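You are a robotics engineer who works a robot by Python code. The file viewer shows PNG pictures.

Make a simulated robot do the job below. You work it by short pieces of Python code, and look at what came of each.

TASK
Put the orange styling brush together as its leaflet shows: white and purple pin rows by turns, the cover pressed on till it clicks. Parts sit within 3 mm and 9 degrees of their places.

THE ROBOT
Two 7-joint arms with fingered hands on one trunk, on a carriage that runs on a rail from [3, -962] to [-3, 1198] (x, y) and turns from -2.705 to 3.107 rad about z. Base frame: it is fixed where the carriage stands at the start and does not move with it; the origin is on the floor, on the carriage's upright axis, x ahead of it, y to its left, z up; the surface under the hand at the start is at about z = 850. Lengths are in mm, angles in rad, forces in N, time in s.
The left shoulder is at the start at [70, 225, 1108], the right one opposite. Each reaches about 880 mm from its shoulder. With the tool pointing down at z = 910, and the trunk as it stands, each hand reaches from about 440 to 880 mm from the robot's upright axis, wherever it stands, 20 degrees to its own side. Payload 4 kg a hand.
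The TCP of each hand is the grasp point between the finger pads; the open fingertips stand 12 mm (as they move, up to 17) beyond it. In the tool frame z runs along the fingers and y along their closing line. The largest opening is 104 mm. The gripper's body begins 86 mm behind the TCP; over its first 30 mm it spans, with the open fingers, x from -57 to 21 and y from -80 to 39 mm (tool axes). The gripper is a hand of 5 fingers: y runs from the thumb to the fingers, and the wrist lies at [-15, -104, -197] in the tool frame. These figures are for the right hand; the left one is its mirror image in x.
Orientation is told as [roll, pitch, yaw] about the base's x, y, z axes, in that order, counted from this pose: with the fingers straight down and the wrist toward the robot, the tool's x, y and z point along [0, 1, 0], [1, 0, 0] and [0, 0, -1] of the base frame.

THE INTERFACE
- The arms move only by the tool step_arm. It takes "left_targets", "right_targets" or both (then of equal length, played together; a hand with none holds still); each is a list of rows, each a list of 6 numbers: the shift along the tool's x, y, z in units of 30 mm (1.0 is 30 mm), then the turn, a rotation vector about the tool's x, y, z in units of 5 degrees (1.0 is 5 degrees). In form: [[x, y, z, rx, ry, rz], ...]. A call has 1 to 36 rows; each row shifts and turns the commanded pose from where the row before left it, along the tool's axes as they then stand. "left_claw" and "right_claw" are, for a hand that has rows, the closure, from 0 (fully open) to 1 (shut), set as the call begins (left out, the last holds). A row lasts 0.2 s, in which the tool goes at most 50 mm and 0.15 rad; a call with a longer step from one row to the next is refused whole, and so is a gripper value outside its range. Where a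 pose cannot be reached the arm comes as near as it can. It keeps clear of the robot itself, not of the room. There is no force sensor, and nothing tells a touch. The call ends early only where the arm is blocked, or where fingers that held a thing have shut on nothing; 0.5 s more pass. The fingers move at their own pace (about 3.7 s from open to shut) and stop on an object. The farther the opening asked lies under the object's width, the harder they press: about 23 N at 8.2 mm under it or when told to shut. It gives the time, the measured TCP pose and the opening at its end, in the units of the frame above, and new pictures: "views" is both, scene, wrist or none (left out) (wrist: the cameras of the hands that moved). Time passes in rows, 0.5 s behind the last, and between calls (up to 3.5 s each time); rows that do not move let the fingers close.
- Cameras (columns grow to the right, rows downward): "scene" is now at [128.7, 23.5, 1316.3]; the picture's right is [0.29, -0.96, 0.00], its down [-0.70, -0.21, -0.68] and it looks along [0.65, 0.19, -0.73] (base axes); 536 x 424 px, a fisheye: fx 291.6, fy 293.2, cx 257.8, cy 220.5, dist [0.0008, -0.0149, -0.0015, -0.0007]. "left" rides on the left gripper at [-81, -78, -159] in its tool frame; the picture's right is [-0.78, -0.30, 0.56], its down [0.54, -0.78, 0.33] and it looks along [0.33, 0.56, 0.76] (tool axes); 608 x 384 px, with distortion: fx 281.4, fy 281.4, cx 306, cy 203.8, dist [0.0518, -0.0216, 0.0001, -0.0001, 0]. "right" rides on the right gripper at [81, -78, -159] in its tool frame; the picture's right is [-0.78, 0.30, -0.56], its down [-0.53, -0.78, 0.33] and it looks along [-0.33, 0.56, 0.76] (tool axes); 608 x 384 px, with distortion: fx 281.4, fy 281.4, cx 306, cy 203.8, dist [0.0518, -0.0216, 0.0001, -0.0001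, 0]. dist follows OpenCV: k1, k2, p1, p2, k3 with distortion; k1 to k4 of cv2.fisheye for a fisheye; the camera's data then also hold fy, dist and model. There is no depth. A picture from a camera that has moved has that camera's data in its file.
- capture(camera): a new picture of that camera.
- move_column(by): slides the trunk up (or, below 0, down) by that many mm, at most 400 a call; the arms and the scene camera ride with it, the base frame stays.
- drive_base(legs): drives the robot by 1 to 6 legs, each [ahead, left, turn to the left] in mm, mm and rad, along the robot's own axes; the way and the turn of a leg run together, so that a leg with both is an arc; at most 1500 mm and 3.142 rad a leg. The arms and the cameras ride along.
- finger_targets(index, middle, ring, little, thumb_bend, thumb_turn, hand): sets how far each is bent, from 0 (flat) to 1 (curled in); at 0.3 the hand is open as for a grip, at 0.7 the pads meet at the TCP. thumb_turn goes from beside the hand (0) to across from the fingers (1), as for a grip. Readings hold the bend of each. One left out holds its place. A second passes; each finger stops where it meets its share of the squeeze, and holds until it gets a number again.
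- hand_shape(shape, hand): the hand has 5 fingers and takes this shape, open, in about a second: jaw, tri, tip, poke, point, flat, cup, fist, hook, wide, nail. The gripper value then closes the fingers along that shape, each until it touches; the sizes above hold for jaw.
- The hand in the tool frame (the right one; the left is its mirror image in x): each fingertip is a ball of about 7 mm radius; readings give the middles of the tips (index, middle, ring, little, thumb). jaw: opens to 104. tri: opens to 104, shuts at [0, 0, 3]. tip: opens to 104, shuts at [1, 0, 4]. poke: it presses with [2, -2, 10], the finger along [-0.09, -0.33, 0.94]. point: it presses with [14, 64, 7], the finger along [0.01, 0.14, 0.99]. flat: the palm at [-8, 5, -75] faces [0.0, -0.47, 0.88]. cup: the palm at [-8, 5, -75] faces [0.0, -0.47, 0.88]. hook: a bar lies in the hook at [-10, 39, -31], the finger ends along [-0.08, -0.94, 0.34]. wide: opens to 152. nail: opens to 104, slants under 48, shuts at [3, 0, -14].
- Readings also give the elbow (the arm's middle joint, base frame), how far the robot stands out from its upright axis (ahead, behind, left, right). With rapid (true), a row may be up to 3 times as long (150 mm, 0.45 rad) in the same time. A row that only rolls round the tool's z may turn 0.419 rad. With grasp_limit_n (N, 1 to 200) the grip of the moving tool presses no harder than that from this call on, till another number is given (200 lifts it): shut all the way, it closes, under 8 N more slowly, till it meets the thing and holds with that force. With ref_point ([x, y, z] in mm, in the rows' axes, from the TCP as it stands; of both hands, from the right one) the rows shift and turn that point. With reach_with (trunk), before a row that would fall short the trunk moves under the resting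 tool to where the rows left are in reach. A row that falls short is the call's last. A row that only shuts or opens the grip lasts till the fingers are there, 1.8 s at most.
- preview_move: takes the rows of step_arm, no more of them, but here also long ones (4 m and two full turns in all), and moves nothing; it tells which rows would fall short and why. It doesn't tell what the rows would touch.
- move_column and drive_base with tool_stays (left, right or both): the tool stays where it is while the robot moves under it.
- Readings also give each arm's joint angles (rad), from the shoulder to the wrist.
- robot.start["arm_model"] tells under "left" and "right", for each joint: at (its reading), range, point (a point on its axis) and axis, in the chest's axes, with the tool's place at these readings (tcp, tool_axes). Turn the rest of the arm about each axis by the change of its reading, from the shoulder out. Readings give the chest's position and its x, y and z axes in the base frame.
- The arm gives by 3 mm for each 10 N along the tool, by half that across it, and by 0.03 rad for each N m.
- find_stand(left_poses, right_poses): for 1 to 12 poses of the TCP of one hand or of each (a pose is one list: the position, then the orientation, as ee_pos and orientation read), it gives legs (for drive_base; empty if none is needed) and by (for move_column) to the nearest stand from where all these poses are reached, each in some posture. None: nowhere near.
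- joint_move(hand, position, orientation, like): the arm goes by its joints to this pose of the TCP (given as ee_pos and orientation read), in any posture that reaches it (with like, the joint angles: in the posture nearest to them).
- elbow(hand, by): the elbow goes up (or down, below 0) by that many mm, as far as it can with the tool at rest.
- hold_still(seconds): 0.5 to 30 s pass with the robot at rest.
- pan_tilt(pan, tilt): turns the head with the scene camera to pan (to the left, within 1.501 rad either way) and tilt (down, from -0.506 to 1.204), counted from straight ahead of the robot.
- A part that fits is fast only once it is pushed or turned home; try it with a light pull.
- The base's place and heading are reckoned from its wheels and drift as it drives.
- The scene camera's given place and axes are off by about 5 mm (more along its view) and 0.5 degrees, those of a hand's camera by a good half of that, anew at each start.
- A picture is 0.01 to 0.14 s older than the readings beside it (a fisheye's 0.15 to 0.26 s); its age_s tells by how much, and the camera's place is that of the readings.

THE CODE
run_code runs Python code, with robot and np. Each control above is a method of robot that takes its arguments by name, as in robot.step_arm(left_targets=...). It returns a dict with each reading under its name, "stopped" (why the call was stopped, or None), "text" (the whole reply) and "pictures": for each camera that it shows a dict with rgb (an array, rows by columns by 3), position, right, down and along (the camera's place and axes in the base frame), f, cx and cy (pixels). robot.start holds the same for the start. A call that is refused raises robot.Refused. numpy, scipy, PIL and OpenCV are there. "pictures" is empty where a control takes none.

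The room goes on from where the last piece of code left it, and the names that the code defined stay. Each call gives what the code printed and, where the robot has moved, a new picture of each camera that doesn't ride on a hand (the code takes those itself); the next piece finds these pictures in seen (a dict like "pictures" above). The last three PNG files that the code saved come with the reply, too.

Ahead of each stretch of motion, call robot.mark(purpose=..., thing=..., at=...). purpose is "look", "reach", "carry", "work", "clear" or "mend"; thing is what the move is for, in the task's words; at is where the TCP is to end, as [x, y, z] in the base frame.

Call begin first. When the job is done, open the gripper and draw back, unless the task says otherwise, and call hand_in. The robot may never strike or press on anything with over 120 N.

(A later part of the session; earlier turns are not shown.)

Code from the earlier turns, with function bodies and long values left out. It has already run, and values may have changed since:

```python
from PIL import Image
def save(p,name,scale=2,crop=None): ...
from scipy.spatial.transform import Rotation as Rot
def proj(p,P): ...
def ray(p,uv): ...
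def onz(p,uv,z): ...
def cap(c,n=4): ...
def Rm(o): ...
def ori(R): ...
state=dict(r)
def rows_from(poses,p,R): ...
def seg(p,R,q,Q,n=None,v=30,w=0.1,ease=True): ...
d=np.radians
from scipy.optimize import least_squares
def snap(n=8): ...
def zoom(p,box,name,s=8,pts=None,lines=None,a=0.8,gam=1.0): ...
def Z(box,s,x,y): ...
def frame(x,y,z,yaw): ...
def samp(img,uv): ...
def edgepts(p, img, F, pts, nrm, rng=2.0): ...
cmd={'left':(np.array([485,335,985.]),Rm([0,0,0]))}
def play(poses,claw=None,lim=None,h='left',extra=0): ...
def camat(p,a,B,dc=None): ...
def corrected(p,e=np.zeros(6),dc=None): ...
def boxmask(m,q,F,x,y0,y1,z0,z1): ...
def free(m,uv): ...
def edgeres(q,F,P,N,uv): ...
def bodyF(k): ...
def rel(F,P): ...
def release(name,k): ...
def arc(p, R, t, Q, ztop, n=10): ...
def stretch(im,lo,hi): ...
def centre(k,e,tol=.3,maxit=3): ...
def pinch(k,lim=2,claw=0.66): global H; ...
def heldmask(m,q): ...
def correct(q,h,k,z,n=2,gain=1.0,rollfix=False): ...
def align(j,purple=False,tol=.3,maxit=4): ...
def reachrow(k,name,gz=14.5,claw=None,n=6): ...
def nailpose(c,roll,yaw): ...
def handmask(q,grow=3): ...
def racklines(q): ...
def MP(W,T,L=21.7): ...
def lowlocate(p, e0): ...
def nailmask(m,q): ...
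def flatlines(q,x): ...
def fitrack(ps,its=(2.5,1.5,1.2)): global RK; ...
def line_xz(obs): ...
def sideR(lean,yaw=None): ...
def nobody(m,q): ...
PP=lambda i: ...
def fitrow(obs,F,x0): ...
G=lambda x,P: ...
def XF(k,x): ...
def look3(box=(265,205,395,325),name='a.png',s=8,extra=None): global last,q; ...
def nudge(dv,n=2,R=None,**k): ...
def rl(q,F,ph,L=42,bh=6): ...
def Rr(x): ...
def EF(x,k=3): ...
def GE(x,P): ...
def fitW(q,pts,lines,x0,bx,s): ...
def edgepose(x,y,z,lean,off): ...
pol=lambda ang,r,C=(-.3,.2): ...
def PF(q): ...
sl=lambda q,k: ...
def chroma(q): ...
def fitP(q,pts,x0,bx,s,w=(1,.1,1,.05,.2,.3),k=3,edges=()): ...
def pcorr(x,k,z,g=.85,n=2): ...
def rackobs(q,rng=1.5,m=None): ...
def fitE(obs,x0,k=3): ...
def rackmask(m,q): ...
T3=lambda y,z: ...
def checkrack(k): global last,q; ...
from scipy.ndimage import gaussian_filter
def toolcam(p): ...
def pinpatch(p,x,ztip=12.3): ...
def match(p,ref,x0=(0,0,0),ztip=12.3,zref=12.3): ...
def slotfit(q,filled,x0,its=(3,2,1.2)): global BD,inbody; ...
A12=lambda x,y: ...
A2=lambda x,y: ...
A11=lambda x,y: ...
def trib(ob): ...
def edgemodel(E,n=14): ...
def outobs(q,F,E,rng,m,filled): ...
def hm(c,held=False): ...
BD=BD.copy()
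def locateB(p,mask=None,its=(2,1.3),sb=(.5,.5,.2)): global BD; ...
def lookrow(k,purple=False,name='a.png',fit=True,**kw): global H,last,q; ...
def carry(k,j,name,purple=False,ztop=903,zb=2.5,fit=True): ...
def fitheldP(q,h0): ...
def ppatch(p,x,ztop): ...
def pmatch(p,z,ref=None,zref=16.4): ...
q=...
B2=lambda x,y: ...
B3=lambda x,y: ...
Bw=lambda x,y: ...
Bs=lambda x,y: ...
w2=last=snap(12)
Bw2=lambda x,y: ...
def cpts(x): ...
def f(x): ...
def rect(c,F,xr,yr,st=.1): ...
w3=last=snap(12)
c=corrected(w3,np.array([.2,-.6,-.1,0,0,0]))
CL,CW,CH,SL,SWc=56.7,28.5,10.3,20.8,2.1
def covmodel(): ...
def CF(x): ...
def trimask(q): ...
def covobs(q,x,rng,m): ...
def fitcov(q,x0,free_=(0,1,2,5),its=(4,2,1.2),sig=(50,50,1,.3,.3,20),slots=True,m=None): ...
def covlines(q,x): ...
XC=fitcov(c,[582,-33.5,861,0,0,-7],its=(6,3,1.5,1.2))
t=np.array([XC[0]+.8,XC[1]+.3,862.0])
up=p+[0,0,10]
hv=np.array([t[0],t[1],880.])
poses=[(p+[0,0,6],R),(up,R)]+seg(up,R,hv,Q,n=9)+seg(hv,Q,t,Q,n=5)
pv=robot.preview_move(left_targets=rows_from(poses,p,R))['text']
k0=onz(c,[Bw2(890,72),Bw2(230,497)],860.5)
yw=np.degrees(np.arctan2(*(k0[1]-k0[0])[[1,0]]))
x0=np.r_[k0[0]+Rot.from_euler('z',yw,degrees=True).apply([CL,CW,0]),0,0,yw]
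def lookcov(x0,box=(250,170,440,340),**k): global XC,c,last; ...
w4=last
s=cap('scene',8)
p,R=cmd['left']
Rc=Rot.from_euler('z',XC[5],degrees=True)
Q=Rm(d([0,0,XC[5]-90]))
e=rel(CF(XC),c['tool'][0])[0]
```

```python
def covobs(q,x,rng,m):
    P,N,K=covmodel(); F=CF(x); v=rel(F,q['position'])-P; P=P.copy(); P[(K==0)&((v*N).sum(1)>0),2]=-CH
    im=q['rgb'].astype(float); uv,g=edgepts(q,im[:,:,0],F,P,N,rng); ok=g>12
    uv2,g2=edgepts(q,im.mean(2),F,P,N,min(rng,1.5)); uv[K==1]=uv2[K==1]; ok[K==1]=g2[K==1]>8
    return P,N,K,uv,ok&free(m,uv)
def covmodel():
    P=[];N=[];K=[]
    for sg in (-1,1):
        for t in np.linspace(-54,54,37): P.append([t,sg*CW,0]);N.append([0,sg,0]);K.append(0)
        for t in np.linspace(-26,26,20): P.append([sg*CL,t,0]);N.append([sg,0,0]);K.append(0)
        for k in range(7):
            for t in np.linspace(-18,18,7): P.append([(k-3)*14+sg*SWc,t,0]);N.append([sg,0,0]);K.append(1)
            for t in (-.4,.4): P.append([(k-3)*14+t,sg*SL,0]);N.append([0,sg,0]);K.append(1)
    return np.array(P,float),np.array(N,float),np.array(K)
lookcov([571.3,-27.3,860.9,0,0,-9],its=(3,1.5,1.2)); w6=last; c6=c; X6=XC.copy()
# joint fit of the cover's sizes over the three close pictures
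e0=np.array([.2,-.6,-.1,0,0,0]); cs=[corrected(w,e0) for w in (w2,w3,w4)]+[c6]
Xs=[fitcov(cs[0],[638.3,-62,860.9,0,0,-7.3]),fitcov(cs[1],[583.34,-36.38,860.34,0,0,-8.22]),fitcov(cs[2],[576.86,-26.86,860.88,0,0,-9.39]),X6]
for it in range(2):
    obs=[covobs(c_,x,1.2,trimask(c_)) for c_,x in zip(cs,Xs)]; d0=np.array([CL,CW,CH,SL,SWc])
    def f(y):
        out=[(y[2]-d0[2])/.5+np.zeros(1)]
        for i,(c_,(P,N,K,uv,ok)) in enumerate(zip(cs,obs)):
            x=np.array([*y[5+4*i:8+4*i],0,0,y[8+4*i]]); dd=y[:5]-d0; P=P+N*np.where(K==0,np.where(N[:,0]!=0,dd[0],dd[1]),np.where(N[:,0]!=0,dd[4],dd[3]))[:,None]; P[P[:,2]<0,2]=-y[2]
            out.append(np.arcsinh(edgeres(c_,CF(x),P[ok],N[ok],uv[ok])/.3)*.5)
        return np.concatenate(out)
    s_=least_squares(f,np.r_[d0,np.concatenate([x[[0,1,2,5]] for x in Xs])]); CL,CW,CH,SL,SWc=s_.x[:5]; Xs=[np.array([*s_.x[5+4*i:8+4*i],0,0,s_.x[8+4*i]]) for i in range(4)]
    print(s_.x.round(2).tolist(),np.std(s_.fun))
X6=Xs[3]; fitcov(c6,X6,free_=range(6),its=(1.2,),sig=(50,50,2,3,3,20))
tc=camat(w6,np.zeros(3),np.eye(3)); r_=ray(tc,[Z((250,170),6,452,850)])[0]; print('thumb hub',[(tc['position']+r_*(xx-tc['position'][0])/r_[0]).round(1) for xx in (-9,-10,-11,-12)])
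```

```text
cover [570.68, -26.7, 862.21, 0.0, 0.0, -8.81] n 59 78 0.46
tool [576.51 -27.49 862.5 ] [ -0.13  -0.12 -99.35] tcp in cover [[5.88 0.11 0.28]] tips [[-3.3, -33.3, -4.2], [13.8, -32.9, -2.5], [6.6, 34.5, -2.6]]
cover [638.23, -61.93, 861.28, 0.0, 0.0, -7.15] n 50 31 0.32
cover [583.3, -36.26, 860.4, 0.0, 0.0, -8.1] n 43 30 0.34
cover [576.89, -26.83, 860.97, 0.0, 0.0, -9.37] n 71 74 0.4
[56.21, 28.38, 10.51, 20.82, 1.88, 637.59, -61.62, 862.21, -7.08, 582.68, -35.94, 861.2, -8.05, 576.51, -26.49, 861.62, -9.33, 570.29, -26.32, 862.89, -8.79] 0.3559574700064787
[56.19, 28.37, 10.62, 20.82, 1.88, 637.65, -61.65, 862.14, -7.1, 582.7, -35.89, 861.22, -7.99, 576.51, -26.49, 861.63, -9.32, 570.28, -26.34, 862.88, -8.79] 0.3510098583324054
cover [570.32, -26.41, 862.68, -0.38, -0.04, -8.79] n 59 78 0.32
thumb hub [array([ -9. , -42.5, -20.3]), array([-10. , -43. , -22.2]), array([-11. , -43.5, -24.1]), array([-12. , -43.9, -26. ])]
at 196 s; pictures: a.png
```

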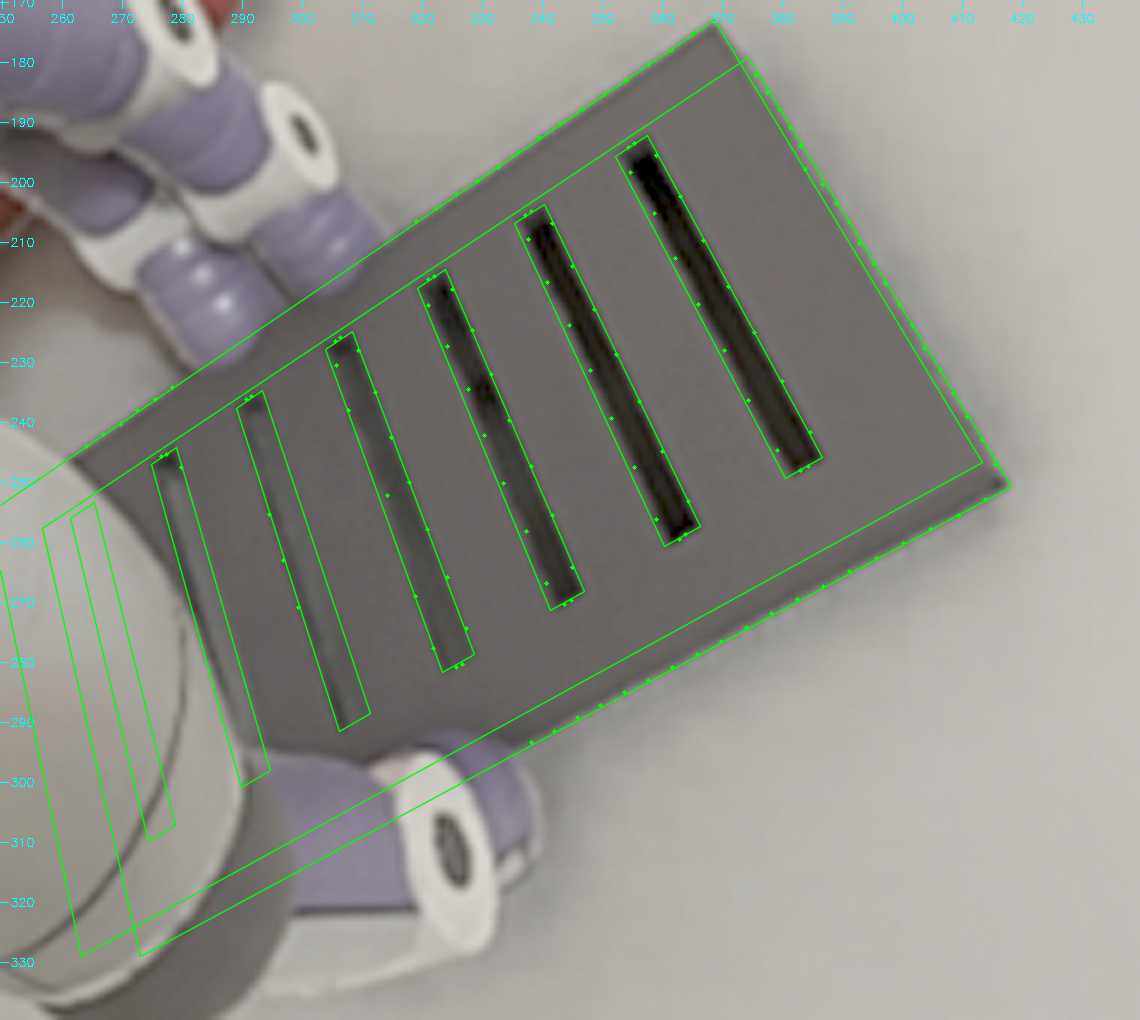

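```python
def setheld(c,x):
    global Cp,CR
    a,B=c['tool']; Cp=B.T@(x[:3]-a); CR=B.T@Rot.from_euler('xyz',x[3:],degrees=True).as_matrix()
def heldX(c):
    a,B=c['tool']; return np.r_[a+B@Cp,Rot.from_matrix(B@CR).as_euler('xyz',degrees=True)]
setheld(c6,X6); print(Cp)
p,R=cmd['left']; Q=Rot.from_euler('z',BD[3]+90,degrees=True).as_matrix()@CR.T
t=np.array([BD[0],BD[1],898.5])-Q@Cp+[.8,.6,-.6]; print(t,np.degrees(ori(Q)))
rv=Rot.from_matrix(R.T@Q).as_rotvec(); poses=[(p+[0,0,z],R) for z in (3,10,19,28)]; n=20
for i in range(1,n+1):
    s=i/n; s=s*s*(3-2*s); a=p+(t-p)*s; a[2]=min(914,p[2]+28+i*6); poses.append((a,R@Rot.from_rotvec(rv*s).as_matrix()))
poses[-1][0][2]=912; poses+=[(t+[0,0,z],Q) for z in (9,4,1,0)]
rr=np.array(rows_from(poses,p,R)); print(np.linalg.norm(rr[:,3:],axis=1).max()*5,len(rr))
pv=robot.preview_move(left_targets=rr.tolist())['text']; assert pv.startswith('every'),pv
robot.mark(purpose="carry",thing="cover",at=[round(t[0],1),round(t[1],1),867.5])
play(poses,extra=1); print(state['left_fingertips'])
w7=last=snap(12); save(last,'b.png')
c=corrected(last,e0); zoom(c,(250,170,440,340),'a.png',s=6,gam=.5,lines=covlines(c,heldX(c)))
```

```text
[-6.33542003 -0.12277135 -0.37157603]
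[476.82371582 268.47862536 897.51413244] [-0.13156372 -0.11861863  5.08084193]
7.808827908362978 28
t 202.4 stop None pos [474.2, 268.8, 897.5] err [-2.6, 0.3, -0.0] [-0.26, -0.13, 0.07] gap 50.1 tips [[-8.9, 33.5, 4.6], [0.4, -34.4, 2.8]]
  !! left joints allow a turn about the tool's z of [4.014, -1.745]
[[-8.9, 33.5, 4.6], [9.0, 33.5, 3.7], [24.5, -3.8, -65.7], [36.4, -7.1, -70.6], [0.4, -34.4, 2.8]]
at 202 s; pictures: scene, b.png, a.png
```

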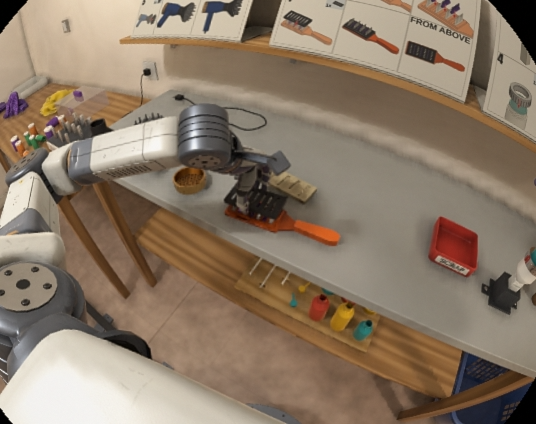

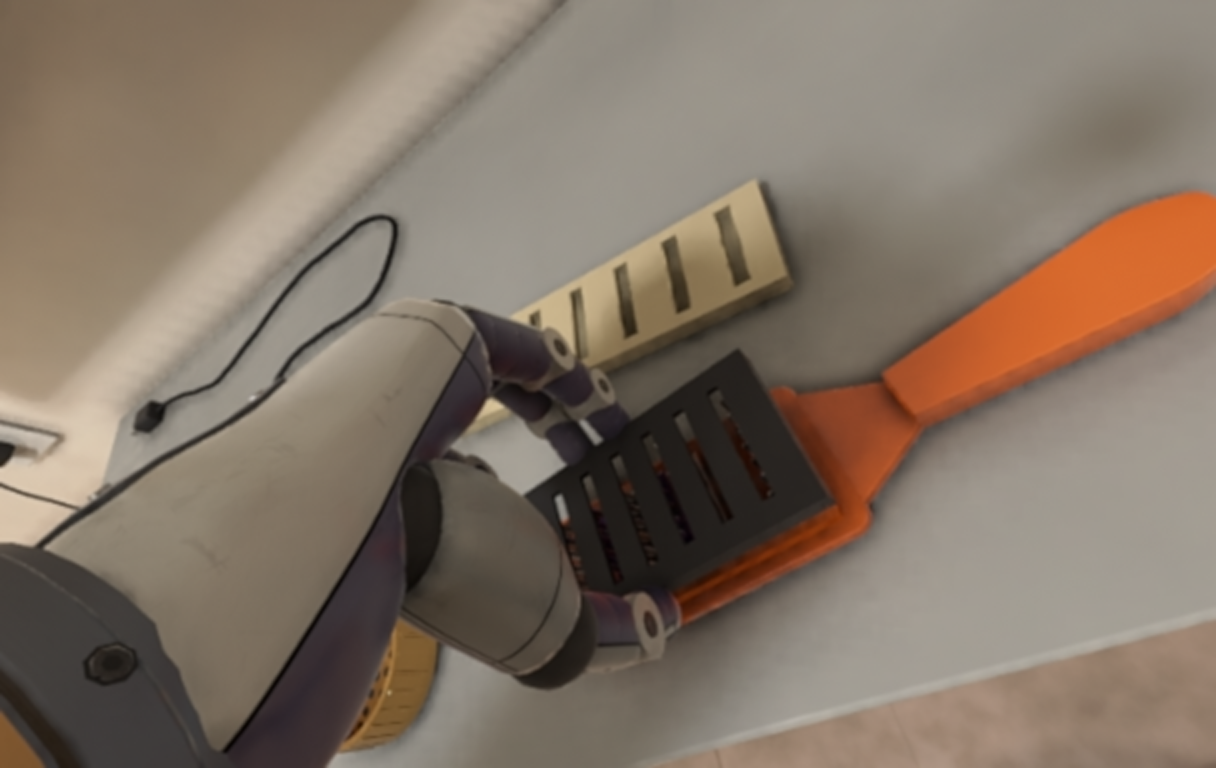

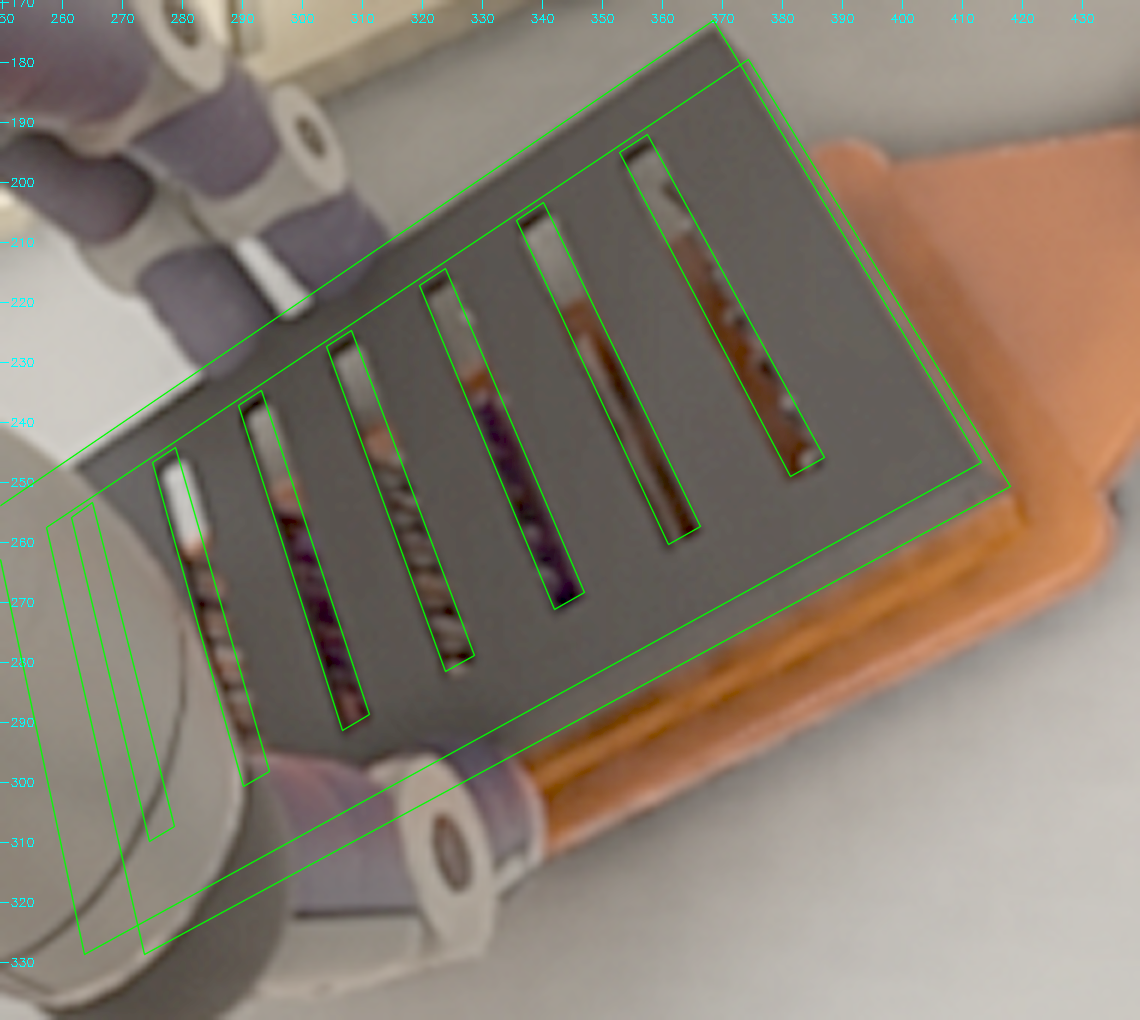

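```python
def covmask(m,q):
    boxmask(m,q,CF(heldX(q)),CL+2,-CW-2,CW+2,-CH-1,1); m|=trimask(q)
def looklid(free_=range(6),name='a.png'):
    global last,q,XC,RELC
    last=snap(12); q=locateB(last,mask=covmask)
    XC=fitcov(q,heldX(q),free_=free_,its=(2,1.2),sig=(1,1,.5,.5,.5,1),slots=False)
    RELC=np.r_[rel(frame(*BD[:4]),XC[:3])[0],XC[3:5],XC[5]-90-BD[3]]
    print('cover vs body',RELC.round(2).tolist(),'shift in hand',(XC-heldX(q)).round(2).tolist(),'vis-cmd',(q['tool'][0]-cmd['left'][0]).round(2))
    tp=np.vstack([proj(q,bodyF(j)([[x,0,25] for x in range(-18,19,6)])) for j in (2,4,6)])
    Image.fromarray(np.hstack([zoom(q,(300,170,440,310),None,s=6,gam=.6),zoom(q,(300,170,440,310),None,s=6,gam=.6,lines=covlines(q,XC),pts=tp)])).save(name)
looklid(); w7=last
zoom(q,(345,185,395,255),'b.png',s=14,gam=.6,pts=proj(q,bodyF(6)([[x,0,25] for x in range(-18,19,6)])),lines=covlines(q,XC))
```

```text
tool [475.93 267.62 897.1 ] [-0.35 -0.24  5.19] e [ 0.79 -1.18  0.44] BD [476.49 261.54   5.61] n 95 0 66 rms 0.37
cover [475.75, 262.43, 897.28, 0.11, 0.42, 95.93] n 51 0 0.46
cover vs body [-0.66, 0.96, 32.97, 0.11, 0.42, 0.32] shift in hand [-0.63, 1.13, -0.22, 0.23, 0.2, 0.18] vis-cmd [-0.9  -0.85 -0.42]
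at 202 s; pictures: a.png, b.png
```

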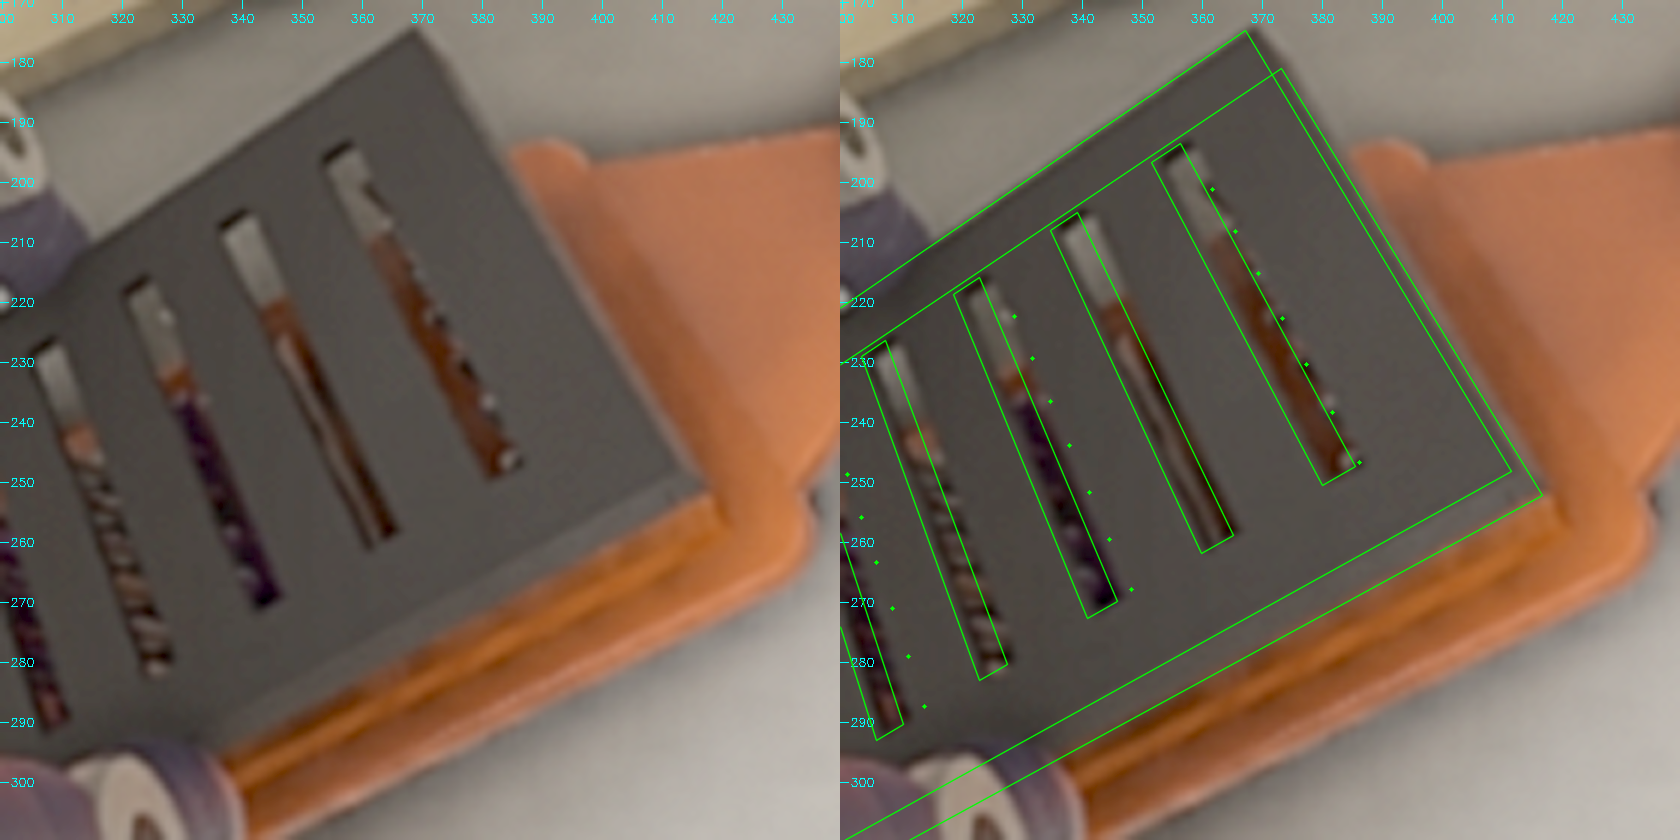

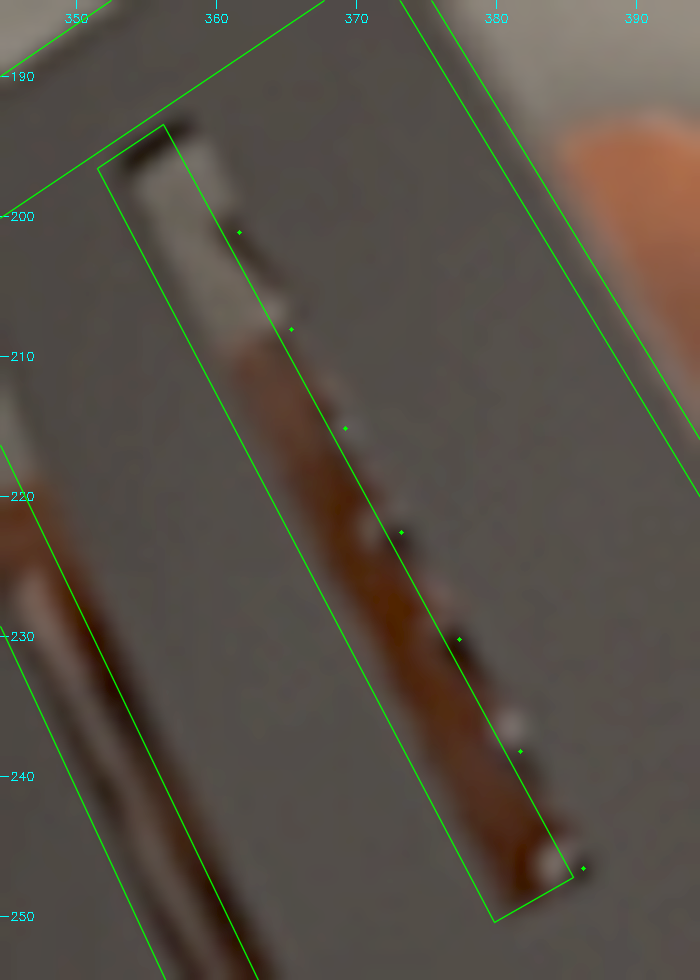

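```python
def covobs(q,x,rng,m):
    P,N,K=covmodel(); F=CF(x); im=q['rgb'].astype(float)
    ts=np.arange(-rng,rng+.001,.05); sg=np.where(K==1,1,-1)[:,None]
    uv=proj(q,F((P[:,None]+(N*sg)[:,None]*ts[None,:,None]).reshape(-1,3))); v=np.stack([samp(im[:,:,i],uv) for i in range(3)],1).reshape(len(P),len(ts),3); uv=uv.reshape(len(P),-1,2)
    u0=proj(q,F(P+N*sg*2.6)); v0=np.stack([samp(gaussian_filter(im[:,:,i],.7),u0) for i in range(3)],1)
    D=np.linalg.norm(v-v0[:,None],axis=2); g=-np.gradient(D,ts,axis=1); i=g.argmax(1); uv=uv[np.arange(len(P)),i]
    ok=(i>0)&(i<len(ts)-1)&(g.max(1)>10); w=((rel(F,q['position'])-P)*N).sum(1)
    ok&=~((K==0)&(w>0)); ok&=~((K==1)&(w<0)&((N[:,1]!=0)|(P[:,0]>-25)))
    return P,N,K,uv,ok&free(m,uv)
def looklid(free_=(0,1,5),name='a.png',fit=True):
    global last,q,XC,RELC
    last=snap(12); q=locateB(last,mask=covmask)
    XC=fitcov(q,heldX(q),free_=free_,its=(1.3,.9),sig=(1,1,.5,.5,.5,1)) if fit else heldX(q)
    RELC=np.r_[rel(frame(*BD[:4]),XC[:3])[0],XC[3:5],XC[5]-90-BD[3]]
    print('cover vs body',RELC.round(2).tolist(),'shift in hand',(XC-heldX(q)).round(2).tolist(),'vis-cmd',(q['tool'][0]-cmd['left'][0]).round(2))
    tp=np.vstack([proj(q,bodyF(j)([[x,0,25] for x in range(-18,19,6)])) for j in (2,4,6)])
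    Image.fromarray(np.hstack([zoom(q,(300,170,440,310),None,s=6,gam=.6),zoom(q,(300,170,440,310),None,s=6,gam=.6,lines=covlines(q,XC),pts=tp)])).save(name)
looklid(); w7=last; fitcov(q,XC,free_=range(6),its=(.9,),sig=(5,5,2,2,2,2))
zoom(q,(345,185,395,255),'b.png',s=14,gam=.6,pts=proj(q,bodyF(6)([[x,0,25] for x in range(-18,19,6)])),lines=covlines(q,XC))
```

```text
tool [475.95 267.63 897.07] [-0.35 -0.24  5.19] e [ 0.81 -1.17  0.41] BD [476.49 261.56   5.59] n 95 0 66 rms 0.38
cover [475.8, 261.29, 897.48, -0.12, 0.22, 95.81] n 20 55 0.51
cover vs body [-0.71, -0.19, 33.16, -0.12, 0.22, 0.21] shift in hand [-0.59, -0.02, 0.0, 0.0, 0.0, 0.06] vis-cmd [-0.88 -0.85 -0.45]
cover [475.95, 261.29, 897.22, 0.37, 1.46, 95.29] n 20 56 0.4
at 202 s; pictures: a.png, b.png
```

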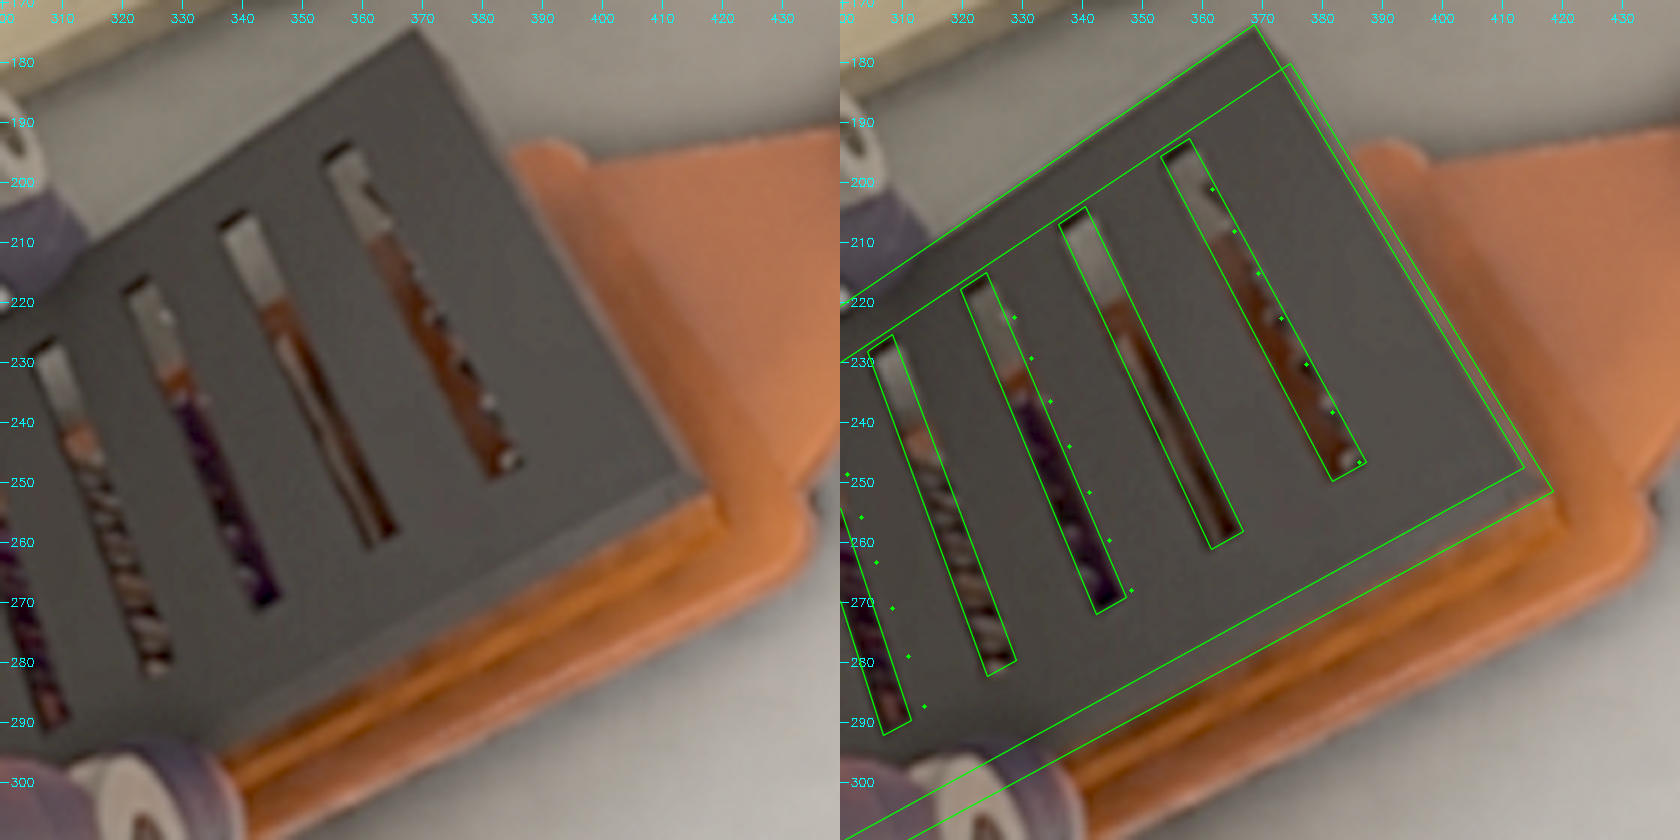

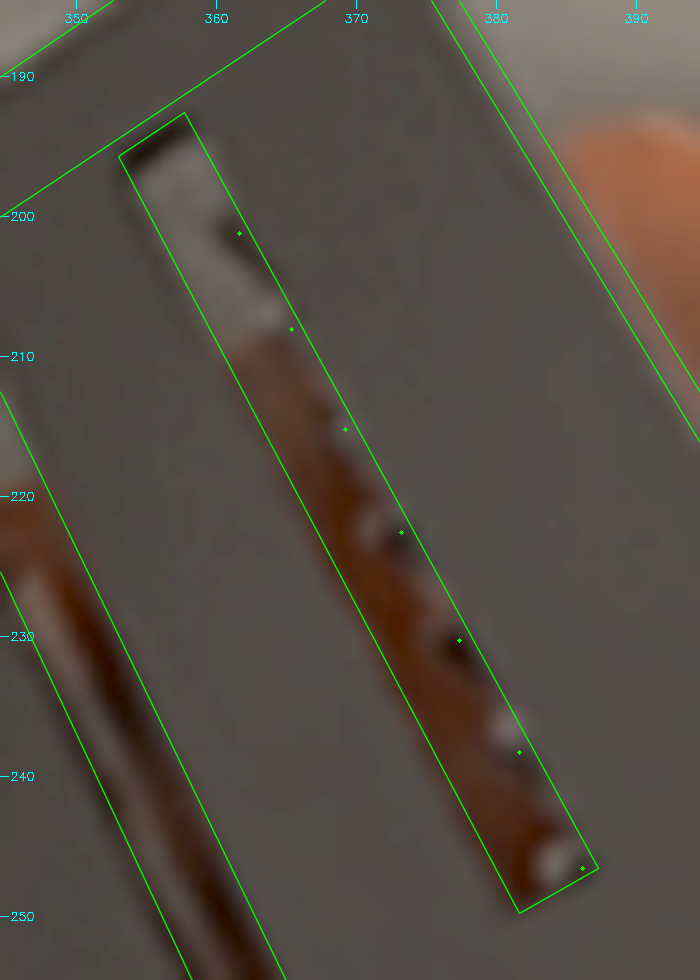

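```python
setheld(q,XC)
def lidstep(z,n=3,g=.8,aim=(0,0),yawg=.5,**k):
    p,R=cmd['left']; Rb=Rot.from_euler('z',BD[3],degrees=True); dR=Rot.from_euler('z',-RELC[5]*yawg if abs(RELC[5])>.25 else 0,degrees=True).as_matrix()
    dxy=Rb.apply([(aim[0]-RELC[0])*g,(aim[1]-RELC[1])*g,0]); dz=z-RELC[2]
    return play([(p+dxy+[0,0,dz*i/n],dR@R) for i in range(1,n+1)],extra=1,**k)
lidstep(26.5,n=4); looklid(); w8=last
zoom(q,(305,185,395,280),'b.png',s=10,gam=.6)
```

```text
t 203.5 stop None pos [476.2, 269.7, 890.2] err [-1.2, 1.0, -0.7] [-0.14, -0.12, 0.19] gap 50.1 tips [[-8.9, 33.5, 4.6], [0.4, -34.4, 2.8]]
  !! left joints allow a turn about the tool's z of [4.014, -1.745]
tool [476.6  268.17 889.8 ] [-0.29 -0.24  5.26] e [ 0.28 -0.9  -0.06] BD [476.6  261.31   5.61] n 96 0 65 rms 0.34
cover [476.34, 262.02, 890.21, -0.12, 0.16, 96.05] n 20 52 0.48
cover vs body [-0.19, 0.74, 25.89, -0.12, 0.16, 0.43] shift in hand [-0.12, 0.19, 0.0, 0.0, 0.0, 0.17] vis-cmd [-0.78 -0.52 -1.05]
at 204 s; pictures: scene, a.png, b.png
```

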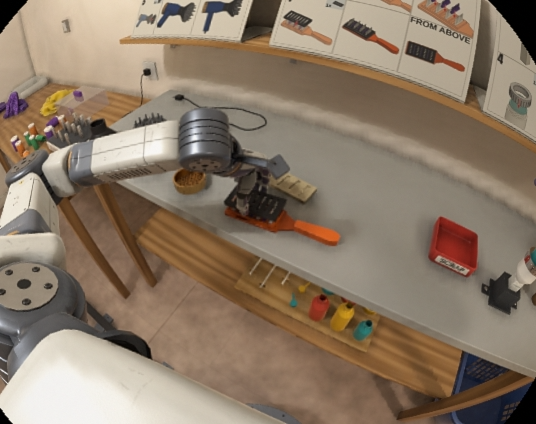

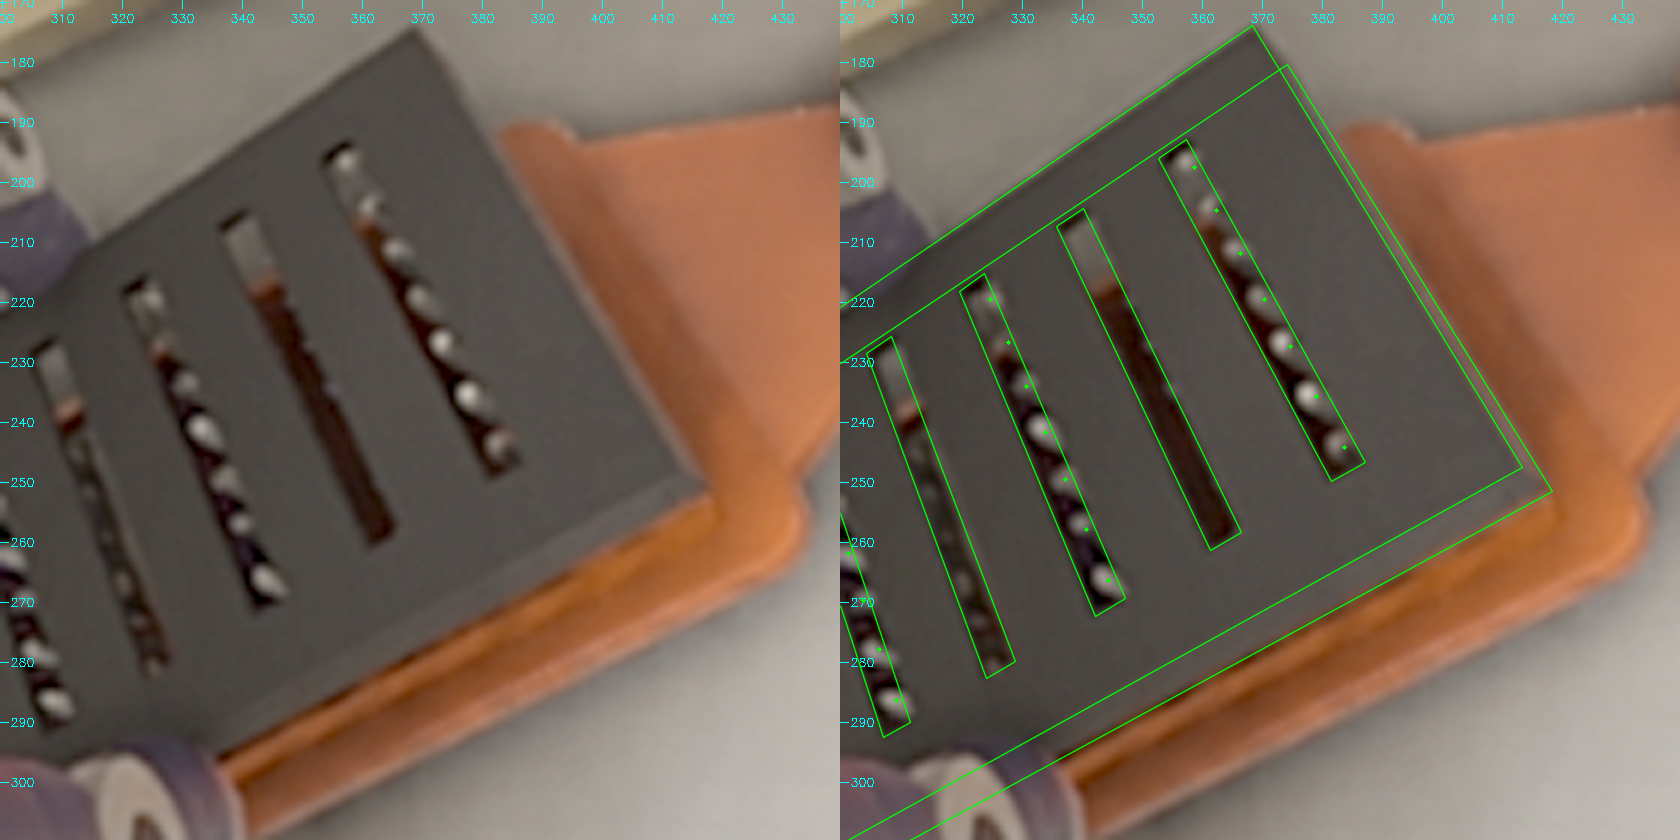

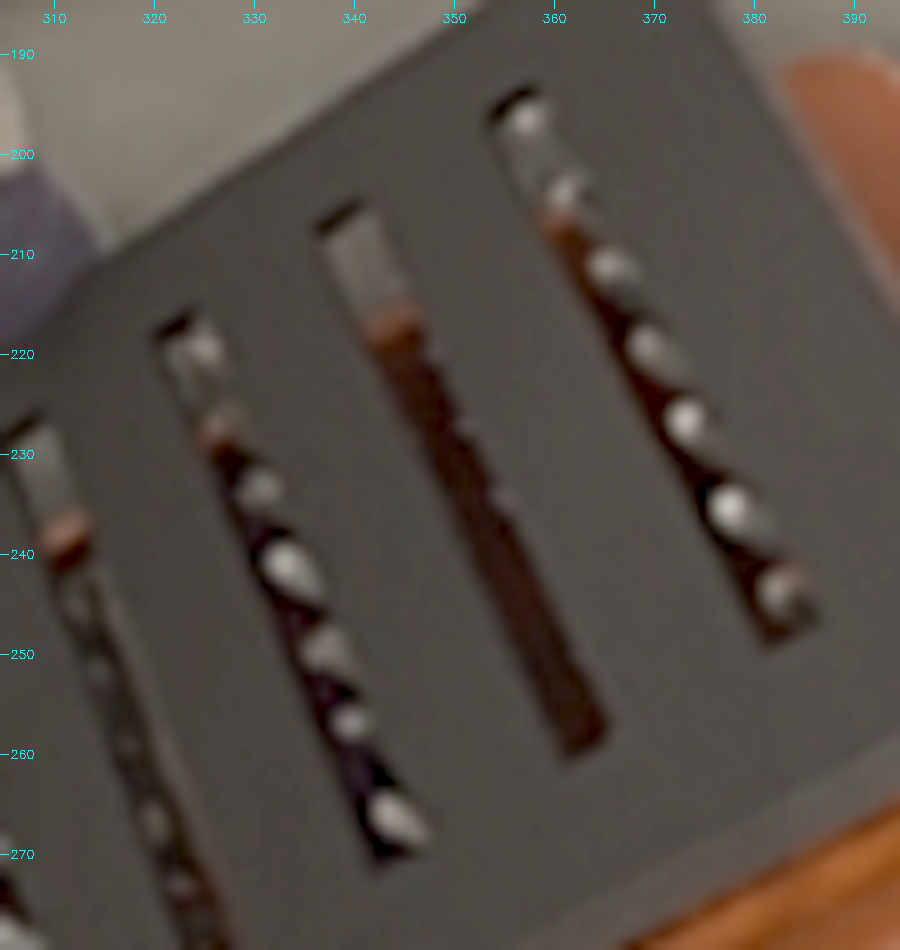

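```python
lidstep(13.0,n=6,aim=(0,.2),yawg=.4); looklid(); w9=last
zoom(q,(280,175,400,300),'b.png',s=8,gam=.6)
```

```text
t 205.1 stop None pos [476.8, 269.0, 877.5] err [-0.8, 0.7, -0.5] [-0.26, -0.13, 0.36] gap 50.1 tips [[-8.9, 33.5, 4.6], [0.4, -34.4, 2.8]]
  !! left joints allow a turn about the tool's z of [4.014, -1.745]
tool [476.97 268.14 877.46] [-0.33 -0.32  5.24] e [ 0.37 -0.57  0.06] BD [476.59 261.21   5.64] n 97 0 64 rms 0.28
cover [476.71, 261.88, 877.86, -0.2, 0.2, 96.16] n 20 45 0.45
cover vs body [0.18, 0.66, 13.55, -0.2, 0.2, 0.52] shift in hand [-0.13, 0.08, 0.0, 0.0, 0.0, 0.3] vis-cmd [-0.6  -0.14 -0.51]
at 205 s; pictures: scene, a.png, b.png
```

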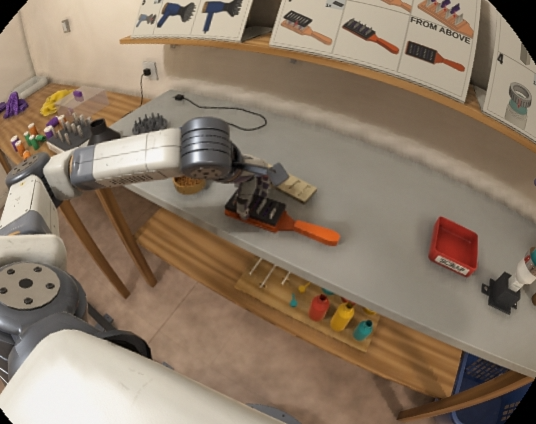

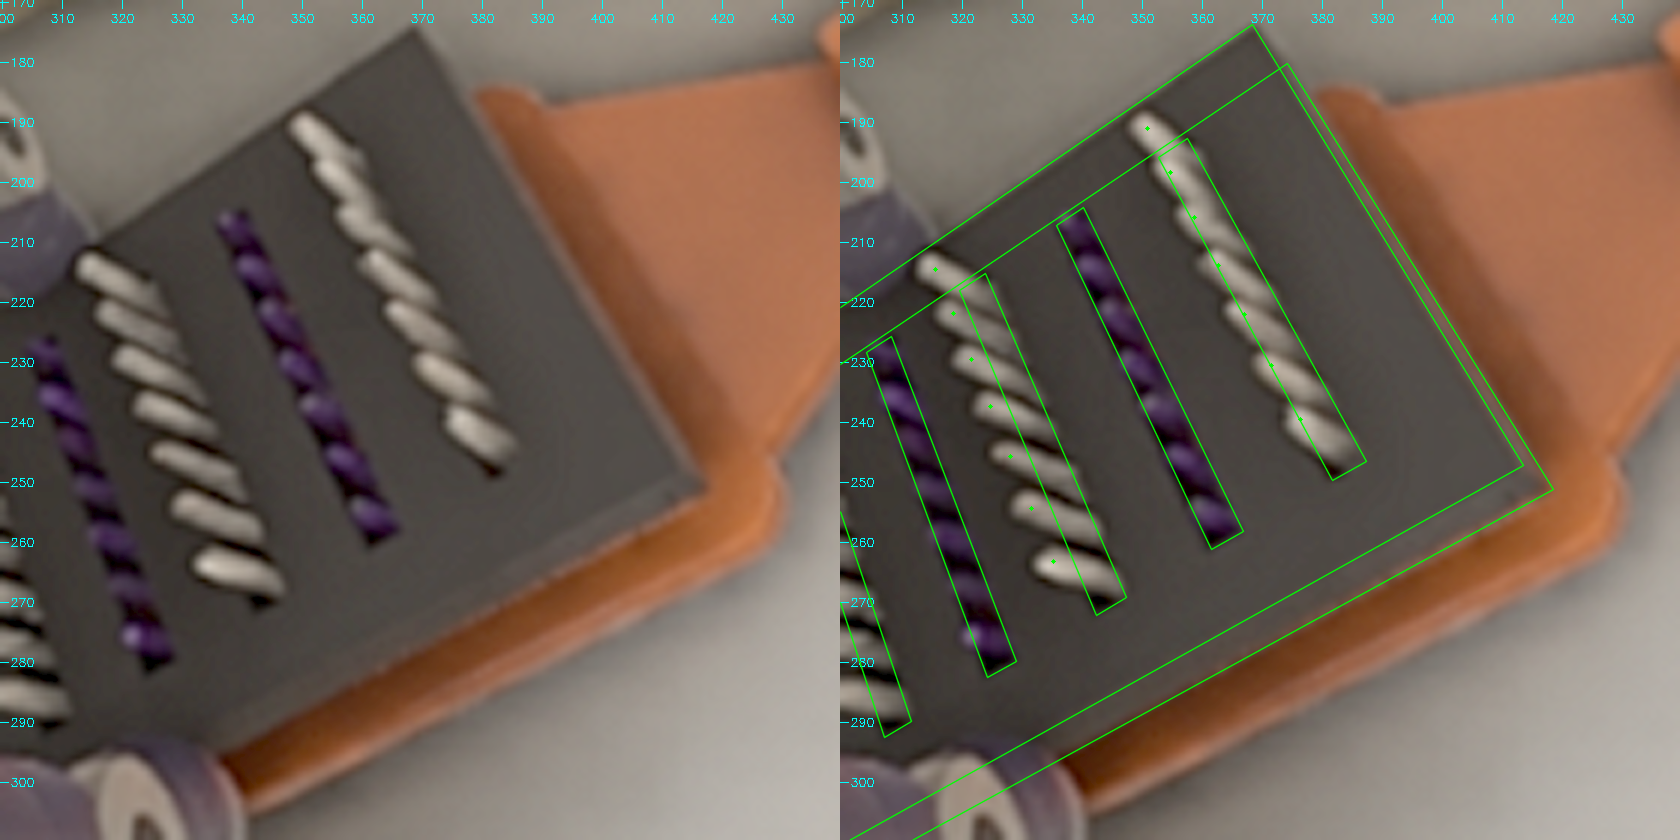

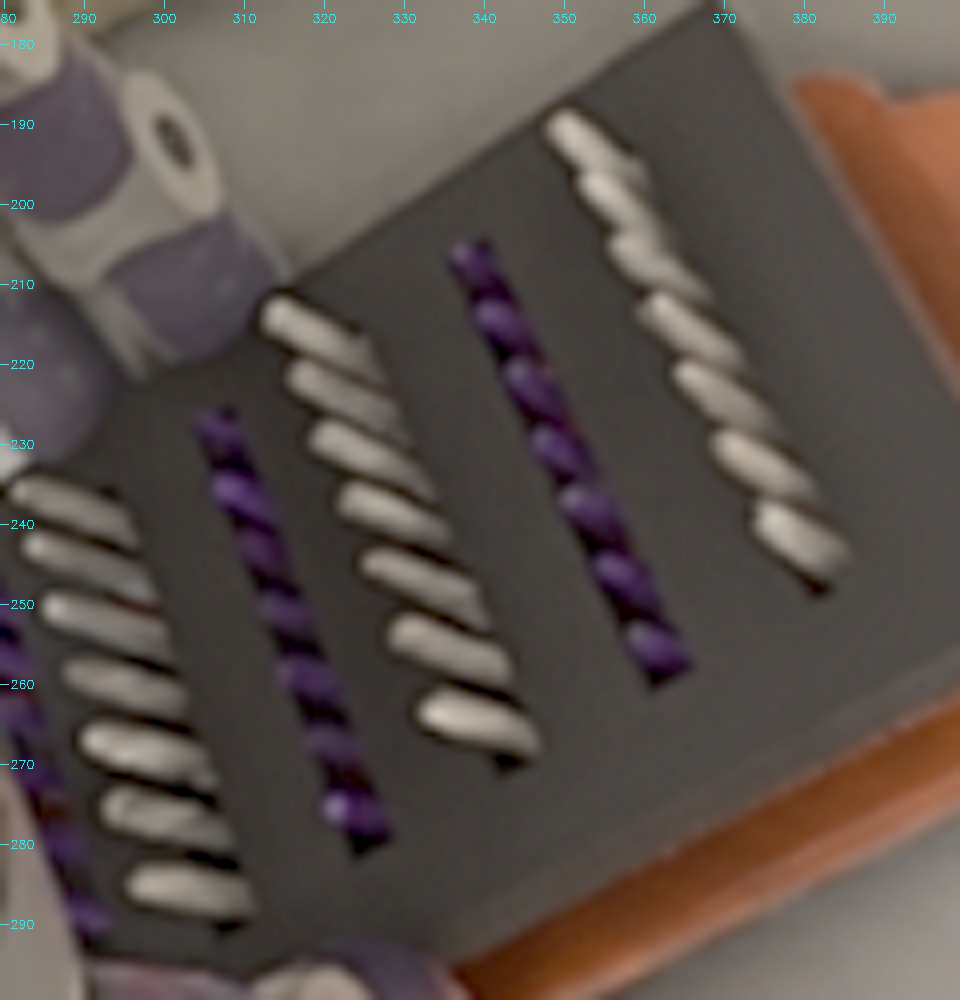

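```python
lidstep(6.5,n=4,aim=(0,.1),yawg=.6); looklid(); w10=last
zoom(q,(280,165,440,315),'b.png',s=7,gam=.6)
```

```text
t 206.3 stop None pos [476.9, 269.6, 874.3] err [-0.6, 1.8, 3.4] [-0.2, -0.13, 0.22] gap 50.2 tips [[-8.9, 33.5, 4.6], [0.4, -34.4, 2.8]]
  !! left joints allow a turn about the tool's z of [4.014, -1.745]
tool [477.23 267.68 873.62] [-0.28 -0.22  4.75] e [ 0.16 -1.31  0.06] BD [476.84 261.24   5.63] n 95 0 64 rms 0.34
cover [477.41, 261.74, 874.02, -0.1, 0.15, 95.09] n 18 42 0.52
cover vs body [0.62, 0.43, 9.71, -0.1, 0.15, -0.54] shift in hand [0.37, 0.4, 0.0, 0.0, 0.0, -0.27] vis-cmd [-0.24 -0.14  2.7 ]
at 206 s; pictures: scene, a.png, b.png
```

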